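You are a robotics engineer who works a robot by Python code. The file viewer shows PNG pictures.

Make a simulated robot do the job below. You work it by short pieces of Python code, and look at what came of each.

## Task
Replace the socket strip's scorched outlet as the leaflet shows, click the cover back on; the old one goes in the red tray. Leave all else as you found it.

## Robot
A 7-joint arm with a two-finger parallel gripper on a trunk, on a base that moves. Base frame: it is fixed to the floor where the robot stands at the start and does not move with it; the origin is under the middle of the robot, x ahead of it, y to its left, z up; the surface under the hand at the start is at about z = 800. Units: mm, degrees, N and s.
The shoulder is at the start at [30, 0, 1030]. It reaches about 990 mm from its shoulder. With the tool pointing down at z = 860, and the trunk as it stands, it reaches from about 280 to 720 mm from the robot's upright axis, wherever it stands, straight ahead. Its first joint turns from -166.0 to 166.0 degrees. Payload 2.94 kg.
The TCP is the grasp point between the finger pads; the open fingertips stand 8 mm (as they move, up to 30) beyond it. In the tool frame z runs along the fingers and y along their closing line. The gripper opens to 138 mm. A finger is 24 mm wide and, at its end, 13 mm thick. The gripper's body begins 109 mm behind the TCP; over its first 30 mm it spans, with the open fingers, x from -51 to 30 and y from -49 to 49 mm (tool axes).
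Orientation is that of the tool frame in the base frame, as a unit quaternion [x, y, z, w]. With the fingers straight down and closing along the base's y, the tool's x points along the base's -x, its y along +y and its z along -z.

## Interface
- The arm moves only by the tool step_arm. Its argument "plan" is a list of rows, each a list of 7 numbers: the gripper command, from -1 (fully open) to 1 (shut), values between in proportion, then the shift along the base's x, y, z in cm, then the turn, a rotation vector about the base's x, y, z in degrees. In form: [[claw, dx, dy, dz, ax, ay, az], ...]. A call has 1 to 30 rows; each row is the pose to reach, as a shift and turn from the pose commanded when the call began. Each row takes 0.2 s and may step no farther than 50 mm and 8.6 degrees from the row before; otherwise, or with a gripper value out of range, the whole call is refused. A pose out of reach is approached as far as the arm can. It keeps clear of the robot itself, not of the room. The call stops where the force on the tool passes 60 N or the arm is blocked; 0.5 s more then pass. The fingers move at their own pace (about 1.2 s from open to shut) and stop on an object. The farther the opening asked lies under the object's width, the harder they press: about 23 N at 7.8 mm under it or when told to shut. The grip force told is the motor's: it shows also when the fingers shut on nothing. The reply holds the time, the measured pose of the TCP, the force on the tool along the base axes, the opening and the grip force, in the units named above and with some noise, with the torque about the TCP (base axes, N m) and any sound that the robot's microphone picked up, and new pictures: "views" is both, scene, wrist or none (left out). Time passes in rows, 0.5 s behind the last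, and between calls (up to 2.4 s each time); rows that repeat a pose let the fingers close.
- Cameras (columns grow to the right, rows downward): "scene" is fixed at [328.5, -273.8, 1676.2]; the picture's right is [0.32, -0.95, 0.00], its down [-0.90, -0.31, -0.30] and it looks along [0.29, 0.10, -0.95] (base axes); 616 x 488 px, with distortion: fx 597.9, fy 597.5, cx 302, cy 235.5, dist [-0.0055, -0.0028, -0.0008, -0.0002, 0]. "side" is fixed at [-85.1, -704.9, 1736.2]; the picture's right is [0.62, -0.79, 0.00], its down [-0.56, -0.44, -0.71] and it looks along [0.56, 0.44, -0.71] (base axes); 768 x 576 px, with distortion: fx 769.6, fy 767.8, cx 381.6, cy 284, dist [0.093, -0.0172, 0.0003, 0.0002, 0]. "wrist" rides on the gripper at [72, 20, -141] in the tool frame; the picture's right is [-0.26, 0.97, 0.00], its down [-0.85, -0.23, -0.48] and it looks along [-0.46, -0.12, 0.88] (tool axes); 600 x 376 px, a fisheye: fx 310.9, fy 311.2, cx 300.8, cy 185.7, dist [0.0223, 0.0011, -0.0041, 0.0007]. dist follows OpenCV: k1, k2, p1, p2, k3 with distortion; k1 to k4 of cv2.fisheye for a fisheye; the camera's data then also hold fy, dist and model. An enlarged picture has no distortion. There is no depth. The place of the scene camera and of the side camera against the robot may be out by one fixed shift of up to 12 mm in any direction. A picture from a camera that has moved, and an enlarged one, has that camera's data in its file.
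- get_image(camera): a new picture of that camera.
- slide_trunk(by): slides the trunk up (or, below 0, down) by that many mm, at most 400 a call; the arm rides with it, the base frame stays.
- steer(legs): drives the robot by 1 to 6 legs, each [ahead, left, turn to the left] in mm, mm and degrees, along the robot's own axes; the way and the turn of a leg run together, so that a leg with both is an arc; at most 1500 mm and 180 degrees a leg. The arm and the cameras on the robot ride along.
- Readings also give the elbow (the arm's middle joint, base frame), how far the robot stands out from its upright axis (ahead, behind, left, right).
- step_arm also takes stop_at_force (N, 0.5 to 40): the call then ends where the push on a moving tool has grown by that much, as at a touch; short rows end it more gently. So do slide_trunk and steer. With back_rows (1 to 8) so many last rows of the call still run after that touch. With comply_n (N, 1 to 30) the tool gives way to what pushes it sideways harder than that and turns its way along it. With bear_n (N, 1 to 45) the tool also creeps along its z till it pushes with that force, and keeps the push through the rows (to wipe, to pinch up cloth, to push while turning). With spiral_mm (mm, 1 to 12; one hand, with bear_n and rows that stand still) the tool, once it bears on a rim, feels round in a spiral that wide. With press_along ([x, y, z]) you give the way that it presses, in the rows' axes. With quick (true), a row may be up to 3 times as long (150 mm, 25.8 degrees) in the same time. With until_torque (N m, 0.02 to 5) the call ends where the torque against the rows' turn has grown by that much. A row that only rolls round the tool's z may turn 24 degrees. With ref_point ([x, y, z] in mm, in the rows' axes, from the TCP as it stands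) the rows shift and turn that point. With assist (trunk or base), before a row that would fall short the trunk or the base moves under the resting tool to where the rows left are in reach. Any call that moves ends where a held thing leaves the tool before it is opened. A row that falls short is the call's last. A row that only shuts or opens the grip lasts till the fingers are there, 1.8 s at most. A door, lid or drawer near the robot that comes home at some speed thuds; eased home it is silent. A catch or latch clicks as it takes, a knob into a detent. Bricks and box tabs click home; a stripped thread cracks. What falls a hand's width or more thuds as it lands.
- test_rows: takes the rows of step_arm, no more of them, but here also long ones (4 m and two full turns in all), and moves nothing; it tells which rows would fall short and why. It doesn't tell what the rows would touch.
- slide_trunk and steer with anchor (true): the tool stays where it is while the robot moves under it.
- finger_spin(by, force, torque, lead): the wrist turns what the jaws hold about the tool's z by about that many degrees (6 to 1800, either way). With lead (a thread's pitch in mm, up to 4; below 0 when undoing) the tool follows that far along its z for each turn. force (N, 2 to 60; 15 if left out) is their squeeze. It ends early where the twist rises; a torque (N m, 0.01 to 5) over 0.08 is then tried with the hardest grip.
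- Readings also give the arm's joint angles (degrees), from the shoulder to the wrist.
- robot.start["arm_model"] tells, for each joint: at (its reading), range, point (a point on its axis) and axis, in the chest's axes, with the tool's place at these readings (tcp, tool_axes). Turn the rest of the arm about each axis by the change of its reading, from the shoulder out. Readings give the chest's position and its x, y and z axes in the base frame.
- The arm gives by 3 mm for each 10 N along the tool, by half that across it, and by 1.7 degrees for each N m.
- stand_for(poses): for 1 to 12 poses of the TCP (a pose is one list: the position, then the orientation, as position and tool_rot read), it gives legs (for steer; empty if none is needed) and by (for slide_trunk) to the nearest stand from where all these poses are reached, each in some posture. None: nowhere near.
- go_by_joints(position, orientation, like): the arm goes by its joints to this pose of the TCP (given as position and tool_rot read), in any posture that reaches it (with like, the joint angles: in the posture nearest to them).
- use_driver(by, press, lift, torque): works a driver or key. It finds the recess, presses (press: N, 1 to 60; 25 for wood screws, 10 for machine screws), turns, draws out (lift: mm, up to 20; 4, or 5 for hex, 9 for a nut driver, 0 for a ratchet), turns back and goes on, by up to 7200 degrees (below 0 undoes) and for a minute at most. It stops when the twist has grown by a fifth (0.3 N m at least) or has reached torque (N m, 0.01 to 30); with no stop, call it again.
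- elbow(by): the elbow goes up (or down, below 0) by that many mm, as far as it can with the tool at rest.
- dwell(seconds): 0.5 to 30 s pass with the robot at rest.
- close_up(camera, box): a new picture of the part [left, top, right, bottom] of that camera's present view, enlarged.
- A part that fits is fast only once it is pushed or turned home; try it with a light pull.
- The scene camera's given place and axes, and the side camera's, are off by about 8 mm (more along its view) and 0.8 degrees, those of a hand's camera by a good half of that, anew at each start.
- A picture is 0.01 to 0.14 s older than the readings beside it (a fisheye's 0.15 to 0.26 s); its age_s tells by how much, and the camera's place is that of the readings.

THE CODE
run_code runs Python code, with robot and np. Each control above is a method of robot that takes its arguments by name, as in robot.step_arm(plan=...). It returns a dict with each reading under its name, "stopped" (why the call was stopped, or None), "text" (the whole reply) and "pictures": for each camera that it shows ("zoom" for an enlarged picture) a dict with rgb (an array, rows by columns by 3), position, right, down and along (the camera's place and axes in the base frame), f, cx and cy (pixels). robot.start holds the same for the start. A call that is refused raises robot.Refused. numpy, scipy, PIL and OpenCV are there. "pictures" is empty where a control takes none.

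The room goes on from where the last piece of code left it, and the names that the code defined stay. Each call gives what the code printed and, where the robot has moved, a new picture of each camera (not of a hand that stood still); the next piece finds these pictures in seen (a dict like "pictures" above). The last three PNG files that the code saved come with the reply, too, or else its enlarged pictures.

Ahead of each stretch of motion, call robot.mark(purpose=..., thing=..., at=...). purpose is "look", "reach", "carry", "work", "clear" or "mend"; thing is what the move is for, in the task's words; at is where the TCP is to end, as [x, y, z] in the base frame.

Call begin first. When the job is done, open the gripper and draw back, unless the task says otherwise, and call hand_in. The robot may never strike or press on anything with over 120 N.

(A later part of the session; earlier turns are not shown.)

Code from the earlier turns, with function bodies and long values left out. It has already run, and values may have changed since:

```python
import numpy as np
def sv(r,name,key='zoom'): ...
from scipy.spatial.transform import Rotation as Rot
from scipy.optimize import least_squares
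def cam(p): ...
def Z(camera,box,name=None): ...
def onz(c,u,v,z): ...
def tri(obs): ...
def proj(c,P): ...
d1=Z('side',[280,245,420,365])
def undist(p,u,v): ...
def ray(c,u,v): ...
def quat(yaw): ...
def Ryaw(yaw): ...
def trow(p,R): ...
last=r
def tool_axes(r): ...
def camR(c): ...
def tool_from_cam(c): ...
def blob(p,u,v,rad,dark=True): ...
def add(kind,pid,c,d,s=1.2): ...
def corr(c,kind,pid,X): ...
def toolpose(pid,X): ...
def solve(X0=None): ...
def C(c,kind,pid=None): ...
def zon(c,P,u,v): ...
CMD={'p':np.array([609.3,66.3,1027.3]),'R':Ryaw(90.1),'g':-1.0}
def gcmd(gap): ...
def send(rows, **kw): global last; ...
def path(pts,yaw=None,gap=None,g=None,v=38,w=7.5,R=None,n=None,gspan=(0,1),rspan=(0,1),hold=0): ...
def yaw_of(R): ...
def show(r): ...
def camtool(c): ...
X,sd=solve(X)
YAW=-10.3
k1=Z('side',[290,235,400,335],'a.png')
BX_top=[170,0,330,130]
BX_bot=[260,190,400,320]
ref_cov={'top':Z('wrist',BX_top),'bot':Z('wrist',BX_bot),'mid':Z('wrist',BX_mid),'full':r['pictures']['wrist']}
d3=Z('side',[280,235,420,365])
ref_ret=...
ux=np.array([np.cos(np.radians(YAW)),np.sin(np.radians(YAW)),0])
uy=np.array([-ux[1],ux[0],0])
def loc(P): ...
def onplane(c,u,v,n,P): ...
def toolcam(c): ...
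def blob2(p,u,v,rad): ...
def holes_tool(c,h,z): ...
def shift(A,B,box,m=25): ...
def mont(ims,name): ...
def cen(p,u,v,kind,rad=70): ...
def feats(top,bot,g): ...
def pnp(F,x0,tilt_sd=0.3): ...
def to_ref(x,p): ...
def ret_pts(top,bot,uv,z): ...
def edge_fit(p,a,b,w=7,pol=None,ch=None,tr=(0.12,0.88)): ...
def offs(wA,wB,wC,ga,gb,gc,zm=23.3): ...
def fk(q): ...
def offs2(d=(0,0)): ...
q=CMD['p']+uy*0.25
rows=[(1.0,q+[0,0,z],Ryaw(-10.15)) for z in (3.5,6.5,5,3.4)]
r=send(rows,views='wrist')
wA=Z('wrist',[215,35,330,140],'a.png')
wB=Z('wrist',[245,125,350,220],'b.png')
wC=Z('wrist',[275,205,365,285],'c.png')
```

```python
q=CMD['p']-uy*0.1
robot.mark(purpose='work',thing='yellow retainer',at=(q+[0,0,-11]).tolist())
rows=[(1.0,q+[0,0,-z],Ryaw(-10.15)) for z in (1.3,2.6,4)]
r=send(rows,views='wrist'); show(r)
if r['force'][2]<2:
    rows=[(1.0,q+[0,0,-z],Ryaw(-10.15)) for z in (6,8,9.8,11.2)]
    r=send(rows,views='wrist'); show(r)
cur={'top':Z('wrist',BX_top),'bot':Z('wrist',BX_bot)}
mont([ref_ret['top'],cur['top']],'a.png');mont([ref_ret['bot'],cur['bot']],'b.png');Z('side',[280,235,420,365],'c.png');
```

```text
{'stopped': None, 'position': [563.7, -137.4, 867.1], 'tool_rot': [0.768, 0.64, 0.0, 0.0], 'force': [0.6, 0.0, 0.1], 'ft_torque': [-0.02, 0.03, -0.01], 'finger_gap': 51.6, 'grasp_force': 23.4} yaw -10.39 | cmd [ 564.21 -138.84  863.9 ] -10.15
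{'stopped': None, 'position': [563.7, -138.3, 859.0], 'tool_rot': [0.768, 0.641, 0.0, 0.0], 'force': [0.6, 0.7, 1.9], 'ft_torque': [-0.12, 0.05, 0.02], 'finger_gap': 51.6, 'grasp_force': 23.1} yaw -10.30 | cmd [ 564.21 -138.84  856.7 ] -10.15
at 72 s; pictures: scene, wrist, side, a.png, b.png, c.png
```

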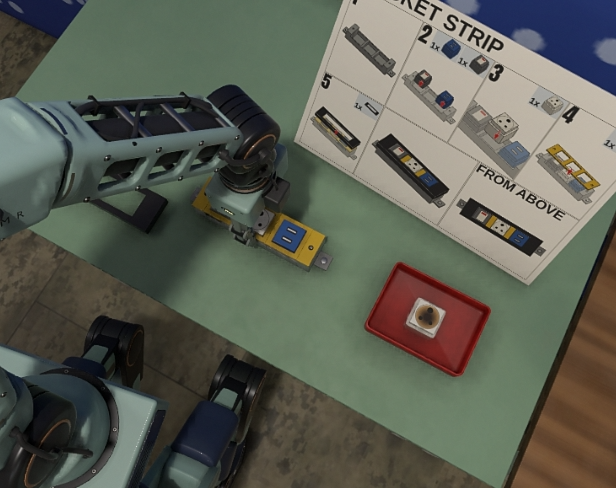

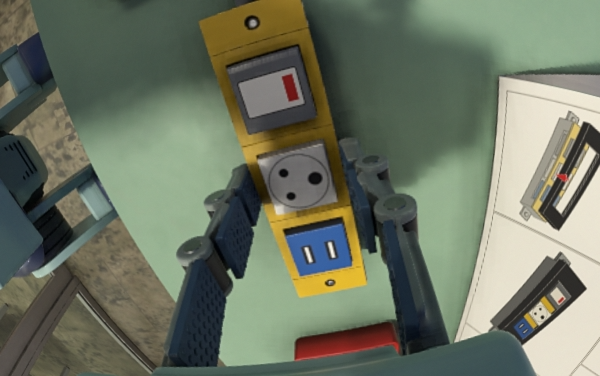

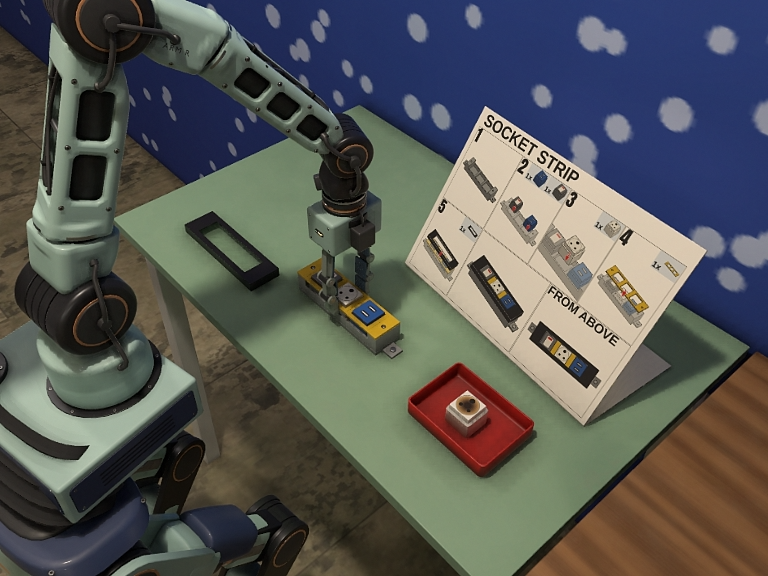

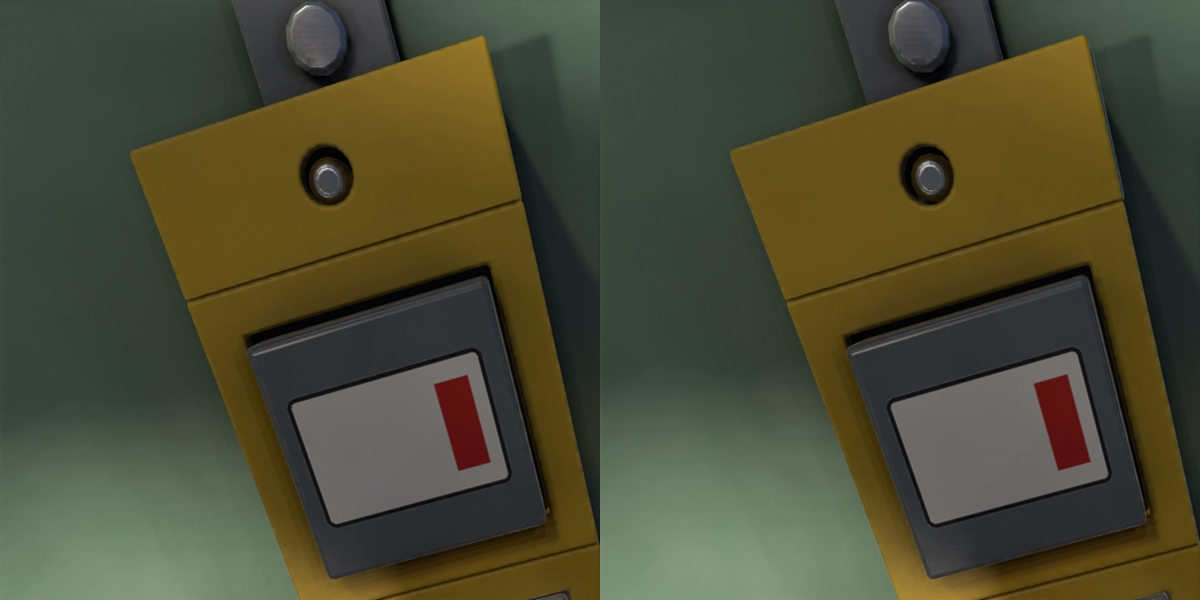

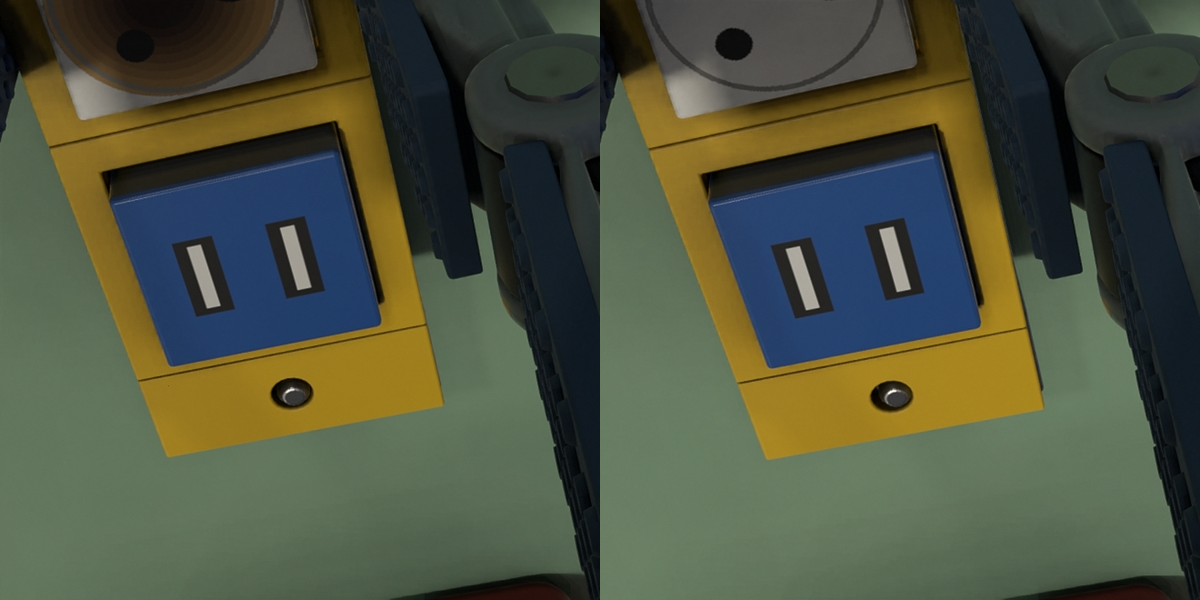

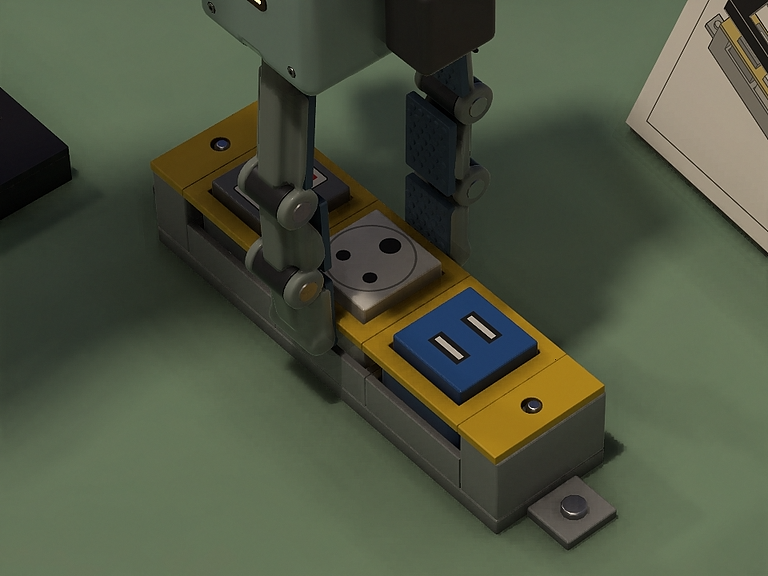

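```python
CMD['p']=np.array([563.3,-138.9,859.0])
robot.mark(purpose='clear',thing='yellow retainer',at=(CMD['p']+[0,0,28]).tolist())
r=send([(gcmd(64),CMD['p']+[0,0,0.3],CMD['R'])])
G_c2=np.array([548,115,830.8])
robot.mark(purpose='reach',thing='socket strip cover',at=G_c2.tolist())
rows=path([CMD['p']+[0,0,28],[561,-100,898],[550,85,880],G_c2+[0,0,28],G_c2],yaw=YAW,gap=72,v=32,gspan=(0.2,0.6),rspan=(0.2,0.7))
rows+=[(1.0,G_c2,Ryaw(YAW))]*2
r=send(rows,views='wrist'); show(r)
cur={'top':Z('wrist',BX_top),'bot':Z('wrist',BX_bot)}
mont([ref_cov['top'],cur['top']],'a.png');mont([ref_cov['bot'],cur['bot']],'b.png')
d12=Z('side',[280,235,420,365]);mont([d3,d12],'c.png')
```

```text
{'stopped': None, 'position': [549.4, 116.1, 830.8], 'tool_rot': [0.768, 0.641, 0.001, -0.001], 'force': [0.3, 0.2, 0.3], 'ft_torque': [-0.05, 0.03, 0.0], 'finger_gap': 59.4, 'grasp_force': 23.0} yaw -10.30 | cmd [548.  115.  830.8] -10.30
['mean force: [0.14, -0.13, -0.09]']
at 77 s; pictures: scene, wrist, side, a.png, b.png, c.png
```

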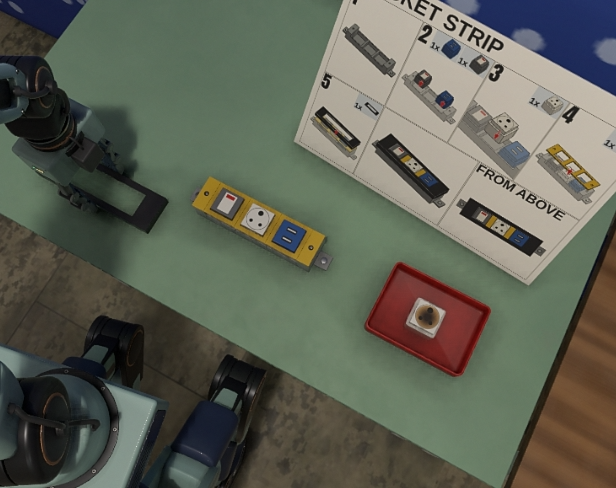

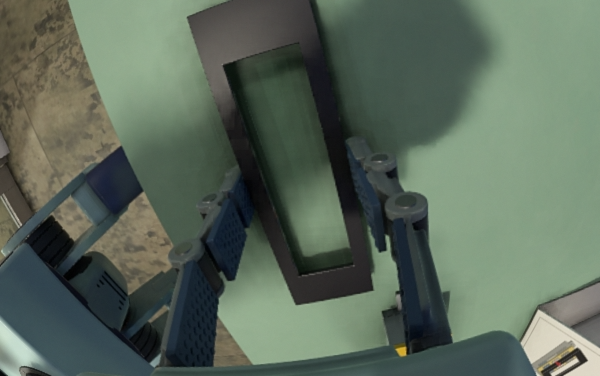

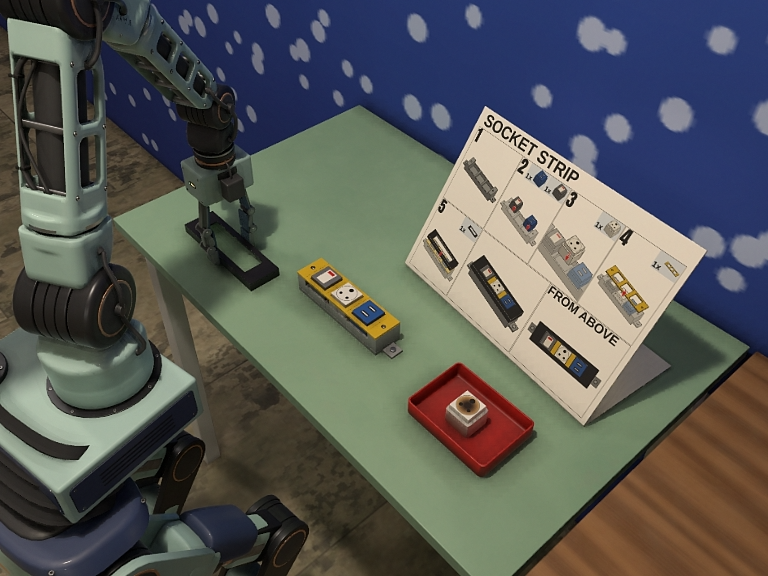

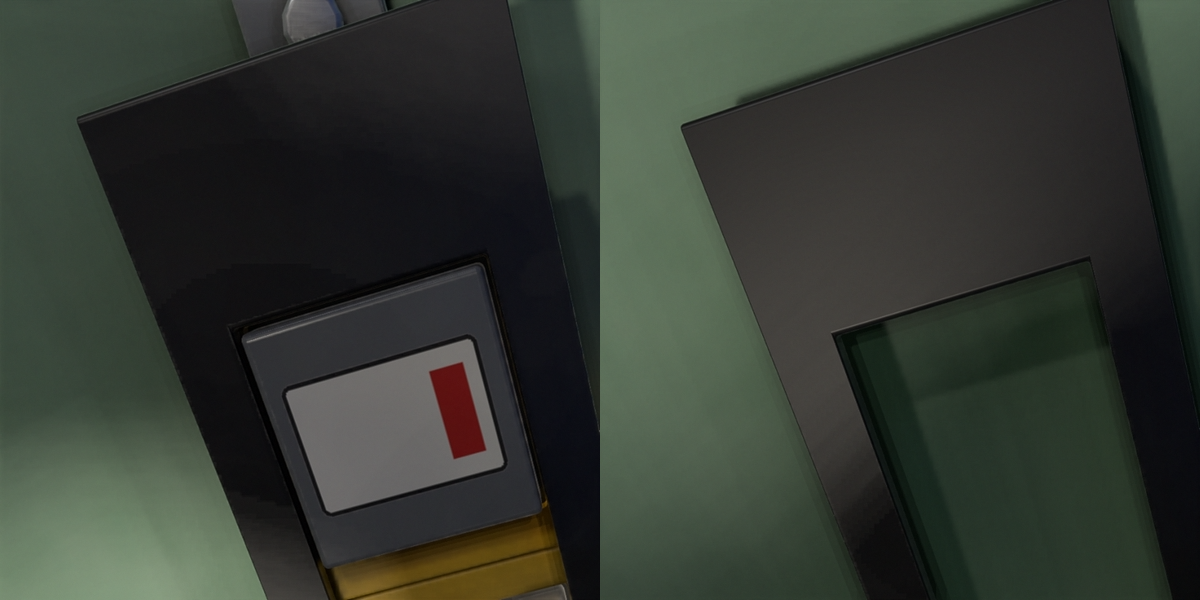

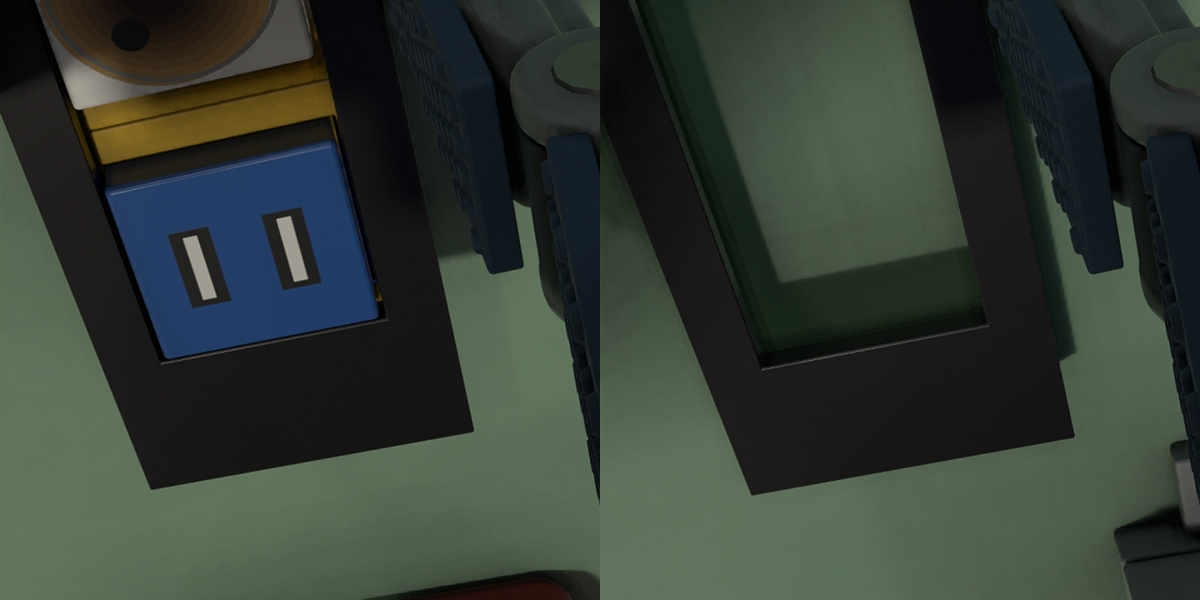

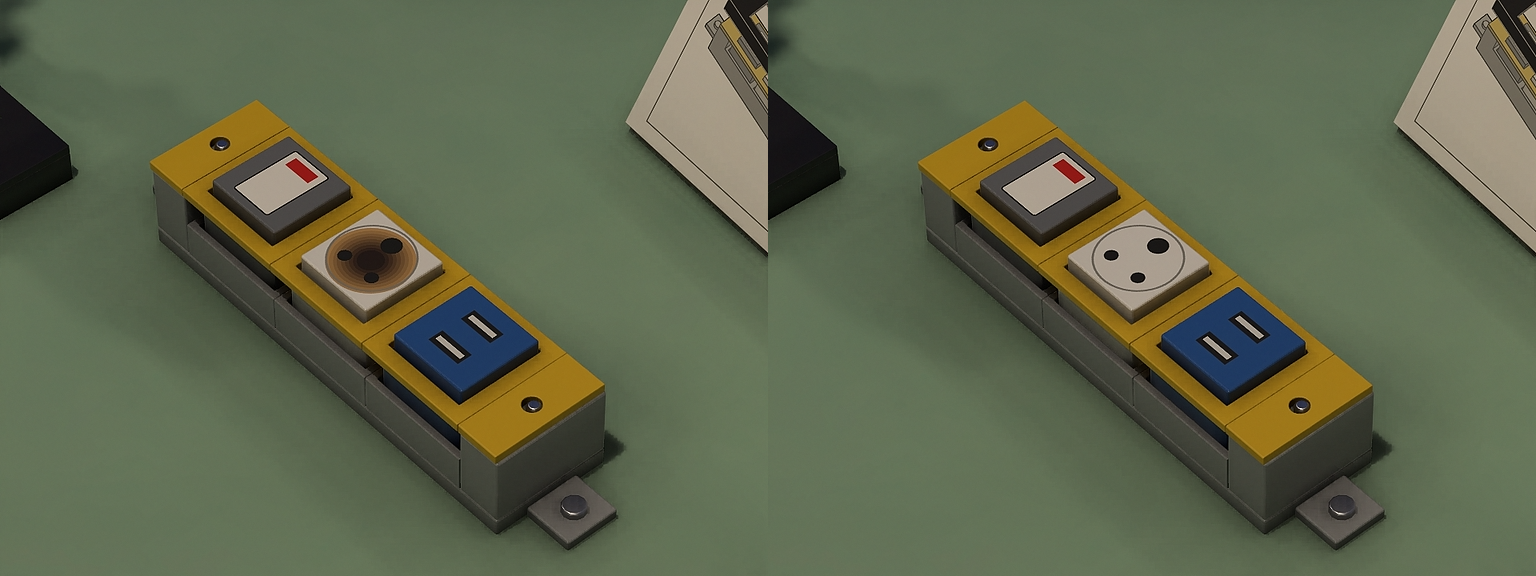

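```python
def fit_cover(top,bot,uv,x0=(0,0,15.2,0,0,0),dims=None):
    names=[(top,(1,-1,0)),(bot,(-1,-1,0)),(bot,(-1,1,0)),(top,(1,-1,1)),(top,(1,1,1)),(bot,(-1,-1,1)),(bot,(-1,1,1))]
    def res(x):
        d=dims if dims is not None else x[6:];Rr=Rot.from_rotvec(np.radians(x[3:6]));r=[]
        for (c,(sx,sy,w)),q in zip(names,uv): r+=list(proj(toolcam(c),Rr.apply([sx*d[2*w]/2,sy*d[2*w+1]/2,0])+x[:3])-q)
        return np.r_[r,x[3:5]/0.3,(x[2]-x0[2])/(0.01 if dims is None else 1)]
    s=least_squares(res,np.r_[x0,[203,59.4,142,38.4] if dims is None else []]);return s.x,s.cost
Fk=feats(ref_cov['top'],ref_cov['bot'],dict(red=(458,410),u1=(291,248),u2=(199,267)))
xk,e,c_=pnp(Fk,[0,0,3,0,0,0],0.15);print('strip in tool at first cover grasp',xk,e,c_)
c0,cs=fit_cover(ref_cov['top'],ref_cov['bot'],[(77,122),(151,489.5),(473.5,431.5),(227,326),(488,251),(160,364),(388,320)],x0=(0,0,12+xk[2],0,0,0));print(c0,cs)
c1,cs=fit_cover(cur['top'],cur['bot'],[(81,128),(152,495),(474,437),(231,333),(491,257),(161,370),(389,325)],x0=c0[:6],dims=c0[6:]);print(c1,cs)
print('cover centre at first in ref frame',to_ref(xk,c0[:3]))
dlt=c1[:3]-c0[:3]
G_c3=np.array([563.3,-139.1,859.3])-uy*dlt[0]-ux*dlt[1]+[0,0,dlt[2]];print(G_c3)
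robot.mark(purpose='carry',thing='socket strip cover',at=G_c3.tolist())
rows=path([G_c2+[0,0,30],[550,80,893],[560,-95,906],G_c3+[0,0,36],G_c3+[0,0,22]],v=32)
rows+=[(1.0,G_c3+[0,0,z],CMD['R']) for z in (18,15)]
r=send(rows,views='wrist'); show(r)
cur={'top':Z('wrist',BX_top),'bot':Z('wrist',BX_bot)}
mont([ref_cov['top'],cur['top']],'a.png');mont([ref_cov['bot'],cur['bot']],'b.png');Z('side',[280,235,420,365],'c.png');
```

```text
strip in tool at first cover grasp [ 0.1   0.2   4.14 -0.02  0.   -0.27] [0.08 0.05 0.23 0.14 0.15 0.04] 0.158587270284918
[  1.02  -0.24  16.14  -0.13   0.05  -0.22 203.14  59.4  144.39  39.71] 4.050229792496695
[ 0.11 -0.13 15.84  0.02 -0.02 -0.12] 1.4565896186161877
cover centre at first in ref frame [ 0.92 -0.44 12.  ]
[ 563.36 -138.18  859.  ]
{'stopped': None, 'position': [564.1, -137.4, 874.9], 'tool_rot': [0.768, 0.641, 0.001, -0.001], 'force': [-0.1, -0.7, 0.1], 'ft_torque': [-0.02, -0.01, -0.04], 'finger_gap': 59.4, 'grasp_force': 22.2} yaw -10.30 | cmd [ 563.36 -138.18  874.  ] -10.30
at 80 s; pictures: scene, wrist, side, a.png, b.png, c.png
```

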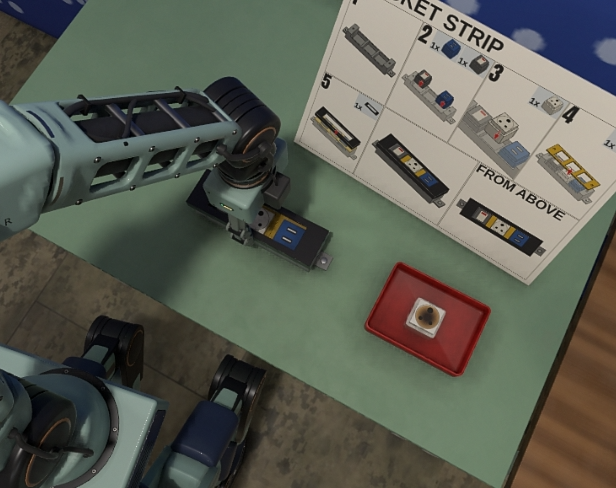

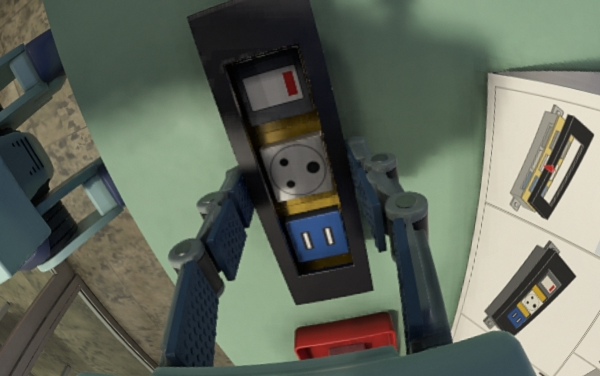

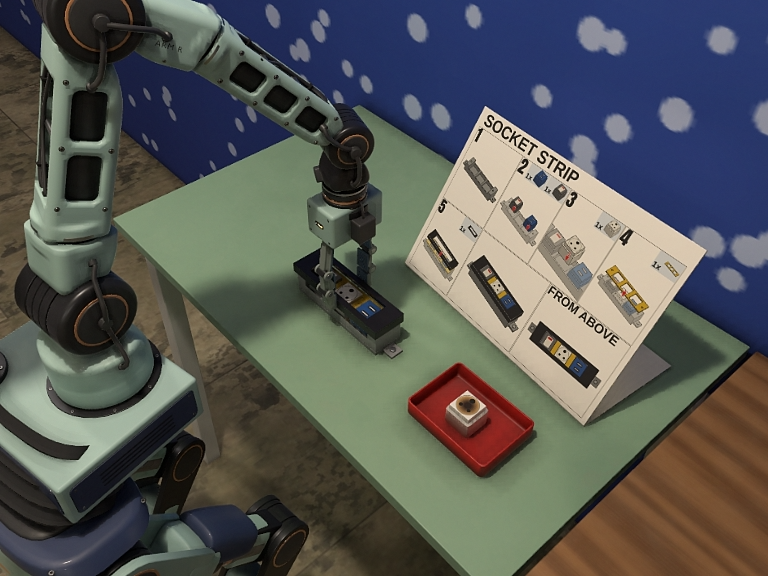

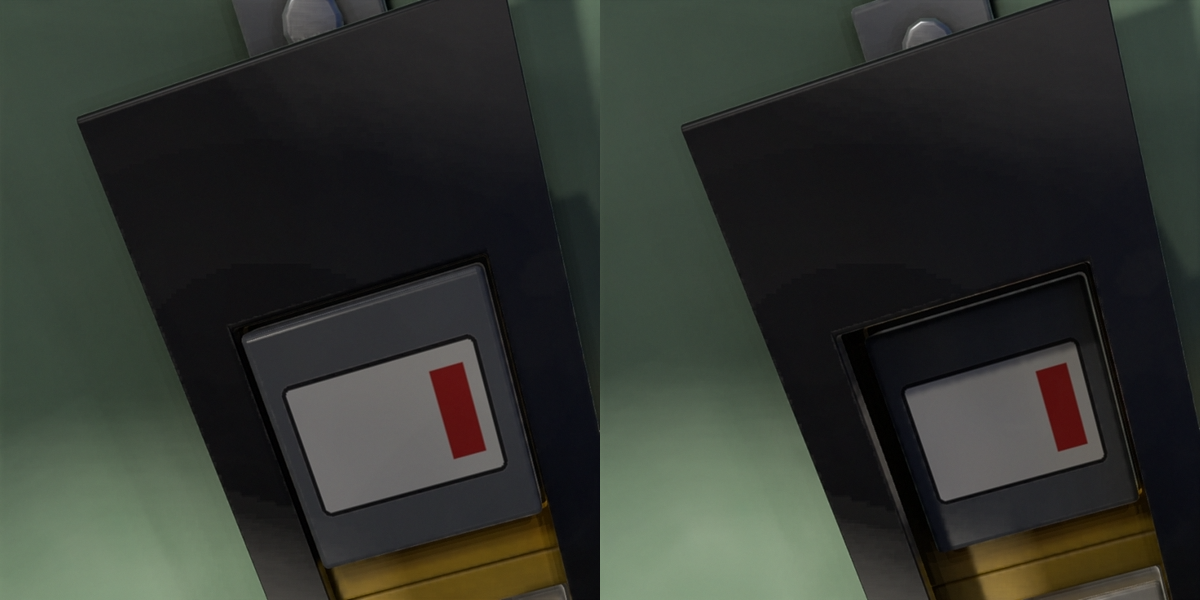

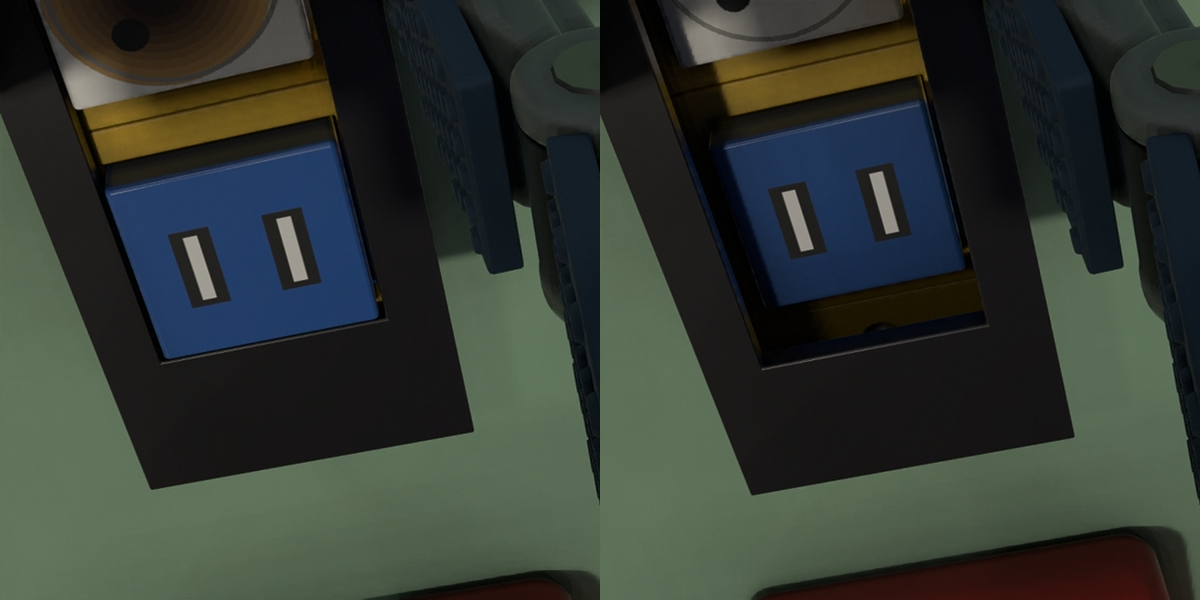

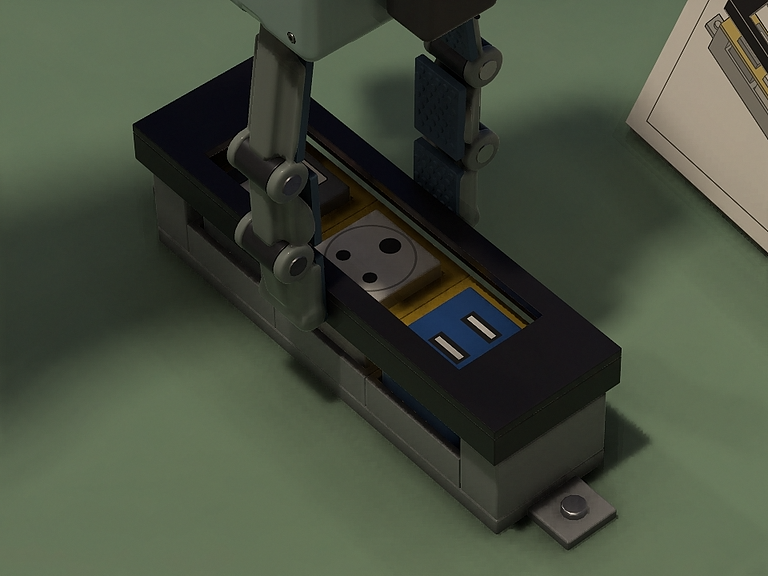

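```python
Fn=feats(cur['top'],cur['bot'],dict(red=(462,408),u1=(282,202),u2=(197,221)))
xn,e,c_=pnp(Fn,[0,0,19,0,0,0],0.15);print(xn,e,c_)
R1=Rot.from_rotvec(np.radians(c1[3:6]))
print('cover now (ref frame)',to_ref(xn,c1[:3]),[to_ref(xn,c1[:3]+R1.apply([s*100,0,0])) for s in(1,-1)])
R0_=Rot.from_rotvec(np.radians(c0[3:6]))
print('cover at first       ',to_ref(xk,c0[:3]),[to_ref(xk,c0[:3]+R0_.apply([s*100,0,0])) for s in(1,-1)])
sN=Z('scene',[285,222,345,282]);dN=Z('side',[360,295,415,355]);mont([sN],'a.png');mont([dN],'b.png')
for c,k in((sN,'scene'),(dN,'side')): print(k,[proj(C(c,k),X[n]+[0,0,15]).round(0) for n in('cNR','cFR')])
```

```text
[-1.68 -0.33 18.62 -0.03  0.   -0.18] [0.08 0.05 0.24 0.15 0.15 0.05] 0.30695980408616375
cover now (ref frame) [ 1.79  0.21 -2.78] [array([101.79,   0.32,  -2.74]), array([-98.21,   0.09,  -2.81])]
cover at first        [ 0.92 -0.44 12.  ] [array([100.92,  -0.36,  11.92]), array([-99.08,  -0.52,  12.08])]
scene [array([268., 362.]), array([427.,  70.])]
side [array([269., 364.]), array([545., 177.])]
at 80 s; pictures: a.png, b.png
```

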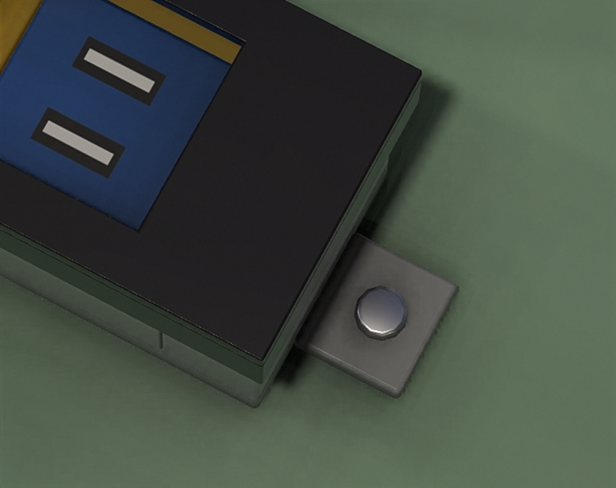

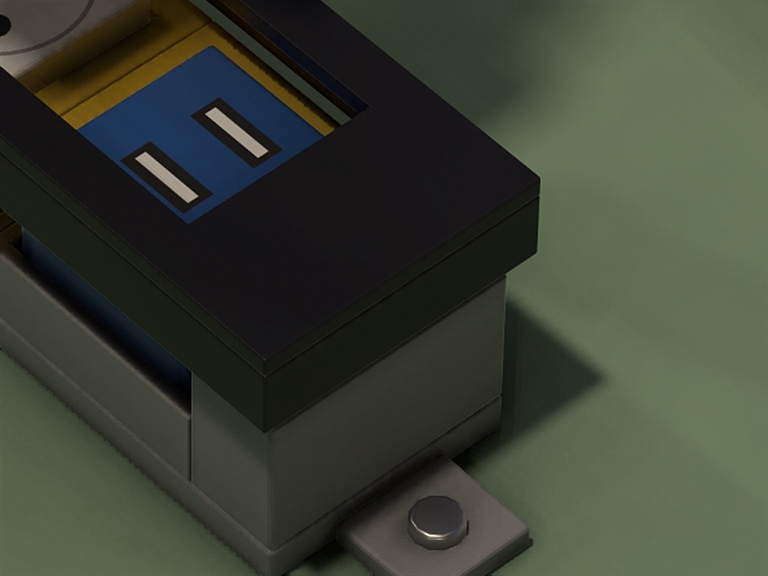

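```python
G_c4=G_c3-uy*0.4-ux*0.25
robot.mark(purpose='work',thing='socket strip cover',at=G_c4.tolist())
rows=[(1.0,G_c4+[0,0,z],CMD['R']) for z in (13.5,11.5,9)]
r=send(rows,views='wrist'); show(r)
if r['force'][2]<2.5:
    rows=[(1.0,G_c4+[0,0,z],CMD['R']) for z in (6.5,4,2,0,-1.5,-3)]
    r=send(rows,views='wrist'); show(r)
cur={'top':Z('wrist',BX_top),'bot':Z('wrist',BX_bot)}
mont([ref_cov['top'],cur['top']],'a.png');mont([ref_cov['bot'],cur['bot']],'b.png');k3=Z('side',[290,235,400,335]);mont([k1,k3],'c.png')
```

```text
{'stopped': None, 'position': [564.0, -137.5, 868.1], 'tool_rot': [0.768, 0.641, 0.001, -0.001], 'force': [0.1, 0.5, -1.2], 'ft_torque': [-0.03, 0.02, -0.02], 'finger_gap': 59.4, 'grasp_force': 22.8} yaw -10.30 | cmd [ 563.04 -138.53  868.  ] -10.30
{'stopped': None, 'position': [564.1, -137.8, 860.6], 'tool_rot': [0.768, 0.641, 0.001, -0.001], 'force': [-0.8, 0.2, 10.7], 'ft_torque': [-0.03, 0.19, -0.03], 'finger_gap': 59.4, 'grasp_force': 22.9} yaw -10.30 | cmd [ 563.04 -138.53  856.  ] -10.30
['heard: snap']
at 83 s; pictures: scene, wrist, side, a.png, b.png, c.png
```

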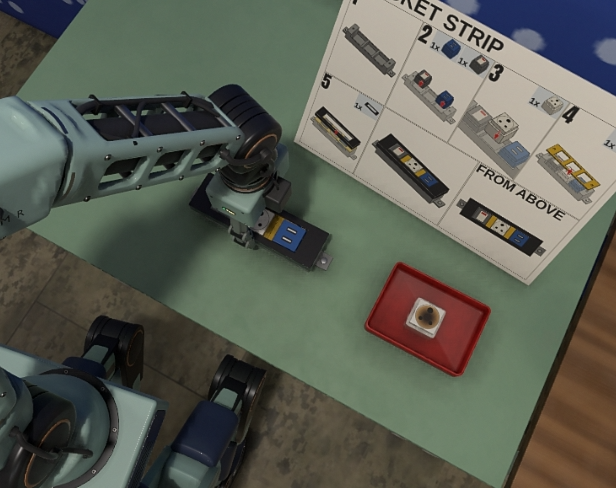

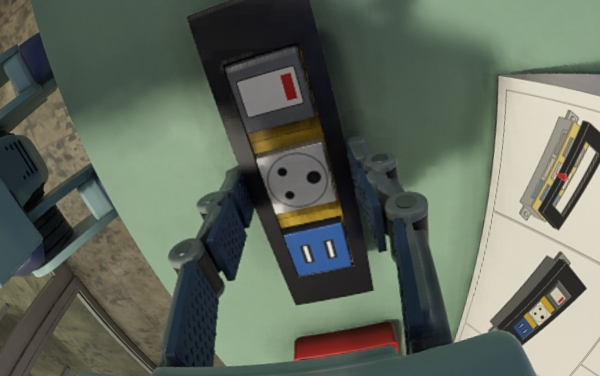

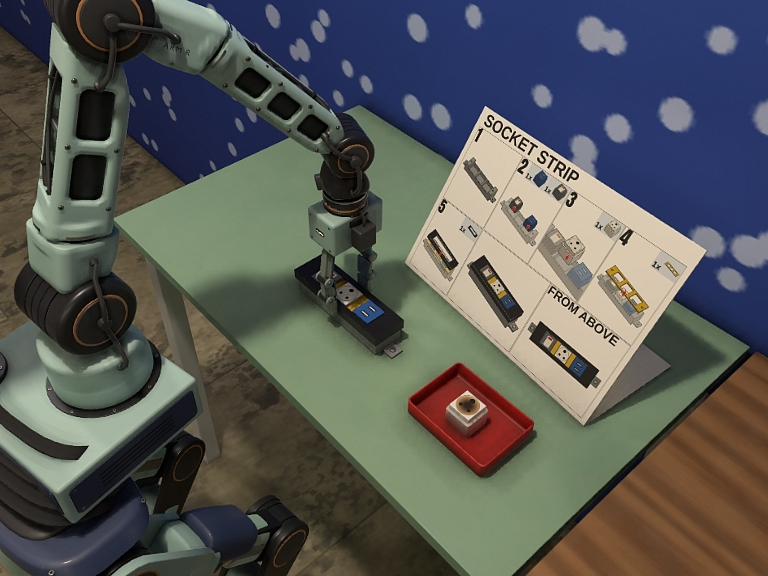

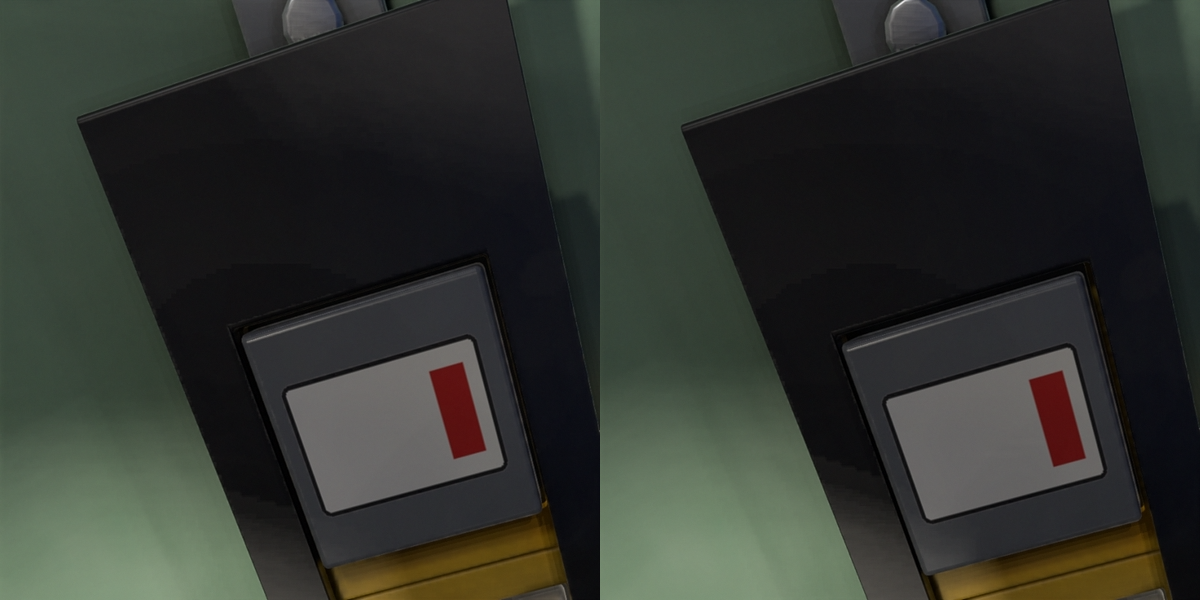

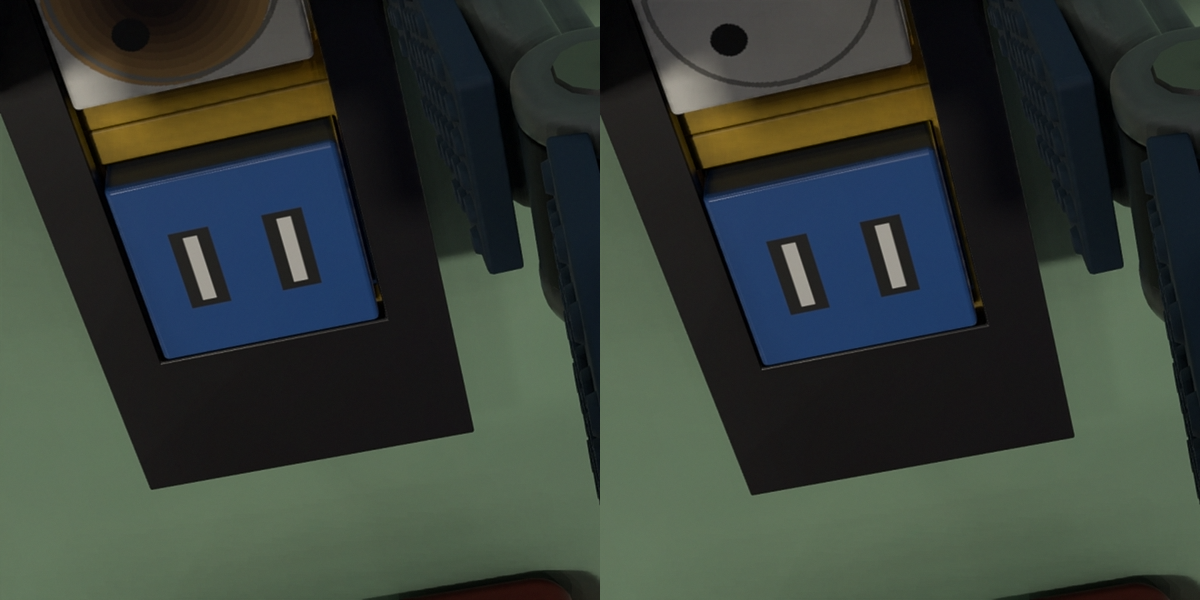

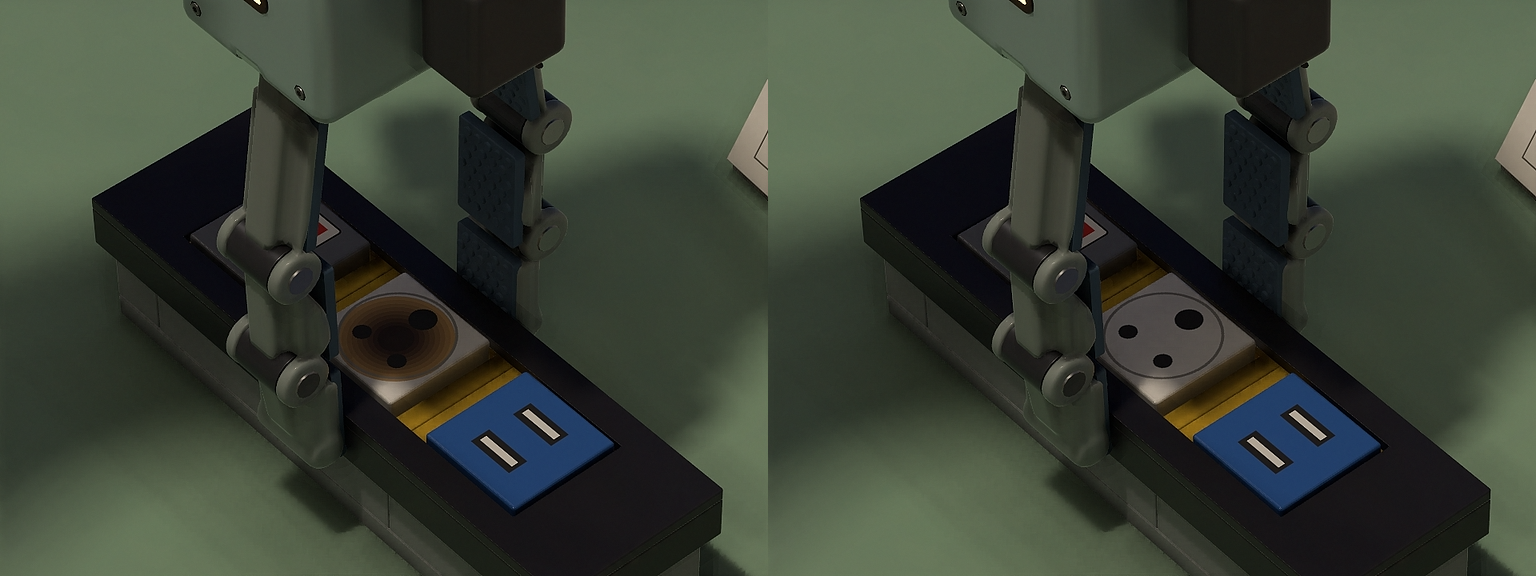

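```python
robot.mark(purpose='work',thing='socket strip cover',at=(G_c4+[0,0,1.7]).tolist())
rows=[(1.0,G_c4+[0,0,z],CMD['R']) for z in (0,1.7,1.7,1.7)]
r=send(rows,views='wrist'); show(r)
k4=Z('side',[290,235,400,335]);mont([k3,k4],'c.png')
print(shift(np.asarray(k3['rgb']).astype('uint8'),np.asarray(k4['rgb']).astype('uint8'),(660,450,740,550),10),shift(np.asarray(k3['rgb']).astype('uint8'),np.asarray(k4['rgb']).astype('uint8'),(70,170,150,260),10))
```

```text
{'stopped': None, 'position': [564.1, -137.8, 860.6], 'tool_rot': [0.768, 0.641, 0.001, -0.001], 'force': [1.0, -1.0, -2.5], 'ft_torque': [0.02, 0.0, 0.0], 'finger_gap': 59.4, 'grasp_force': 22.6} yaw -10.30 | cmd [ 563.04 -138.53  860.7 ] -10.30
['mean force: [1.03, -2.59, -2.37]']
(array([ 0.03, -0.05]), 1.0) (array([-0.01,  0.01]), 1.0)
at 83 s; pictures: scene, wrist, side, c.png
```

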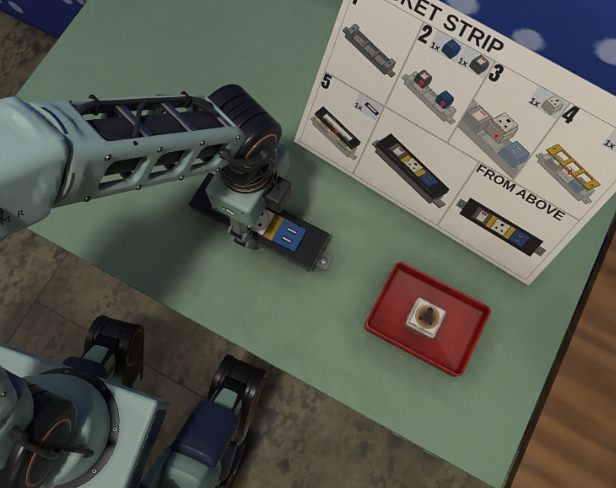

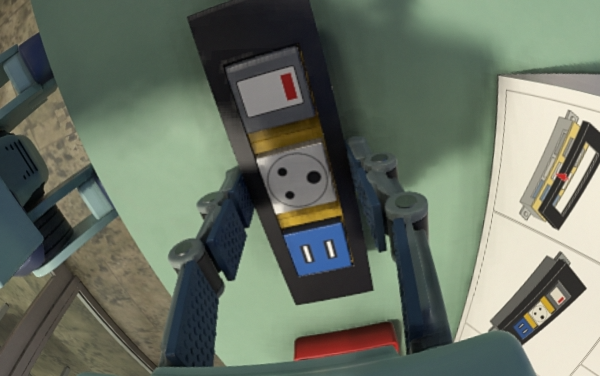

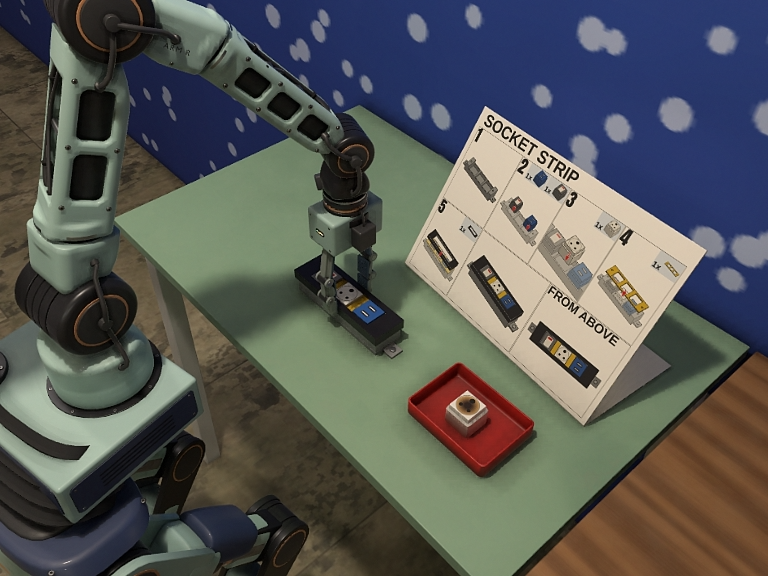

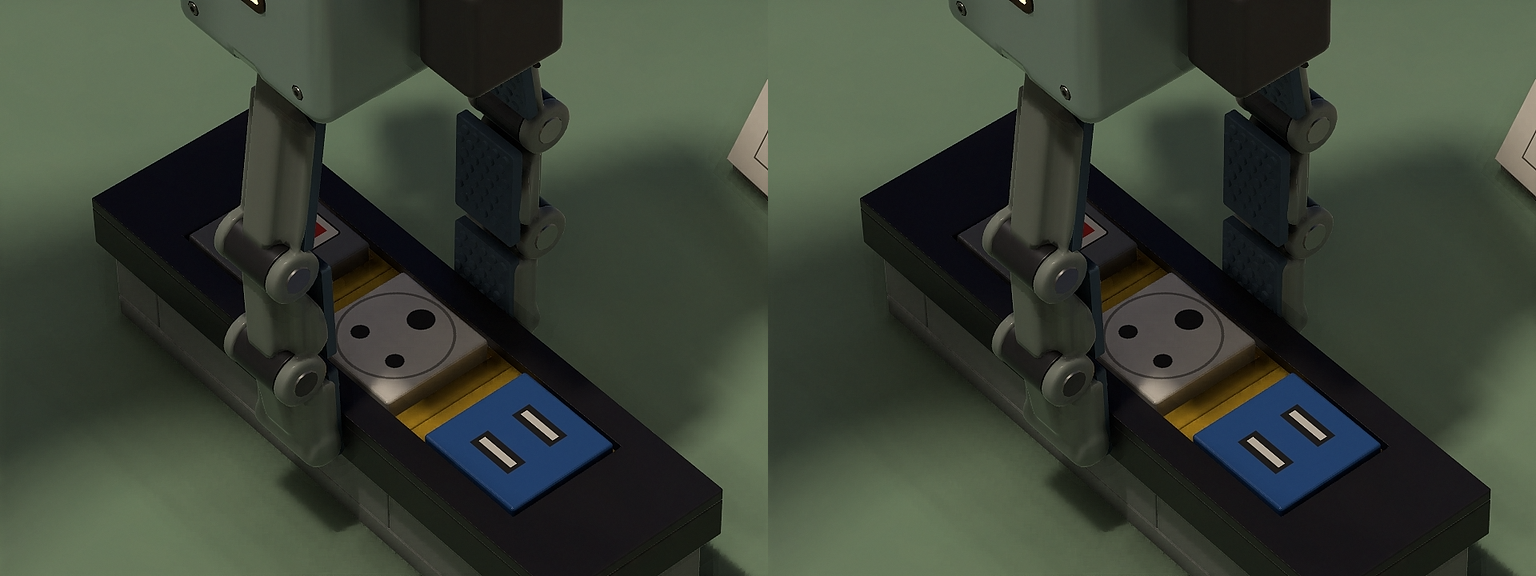

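```python
END=np.array([560,-40,1000])
robot.mark(purpose='clear',thing='socket strip cover',at=END.tolist())
r=send([(gcmd(76),G_c4+[0,0,0.8],CMD['R'])]); show(r)
rows=path([G_c4+[0,0,45],END],g=-1.0,v=30,gspan=(0.15,0.8))
r=send(rows,views='wrist'); show(r)
sE=Z('scene',[180,160,345,285]);lf=Z('scene',[450,185,555,268]);dE=Z('side',[280,245,420,365])
mont([sE,lf],'a.png');mont([d1,dE],'b.png');Z('side',[400,340,545,480],'c.png');
```

```text
{'stopped': None, 'position': [564.0, -137.6, 860.6], 'tool_rot': [0.768, 0.641, 0.001, -0.001], 'force': [0.3, 0.8, 0.6], 'ft_torque': [0.01, 0.04, 0.01], 'finger_gap': 75.5, 'grasp_force': 0.0} yaw -10.30 | cmd [ 563.04 -138.53  859.8 ] -10.30
{'stopped': None, 'position': [558.5, -39.0, 1002.1], 'tool_rot': [0.768, 0.64, 0.0, 0.004], 'force': [-0.8, -0.5, 0.4], 'ft_torque': [0.03, 0.01, -0.02], 'finger_gap': 138.1, 'grasp_force': 0.0} yaw -10.39 | cmd [ 560.  -40. 1000.] -10.30
at 86 s; pictures: scene, wrist, side, a.png, b.png, c.png
```

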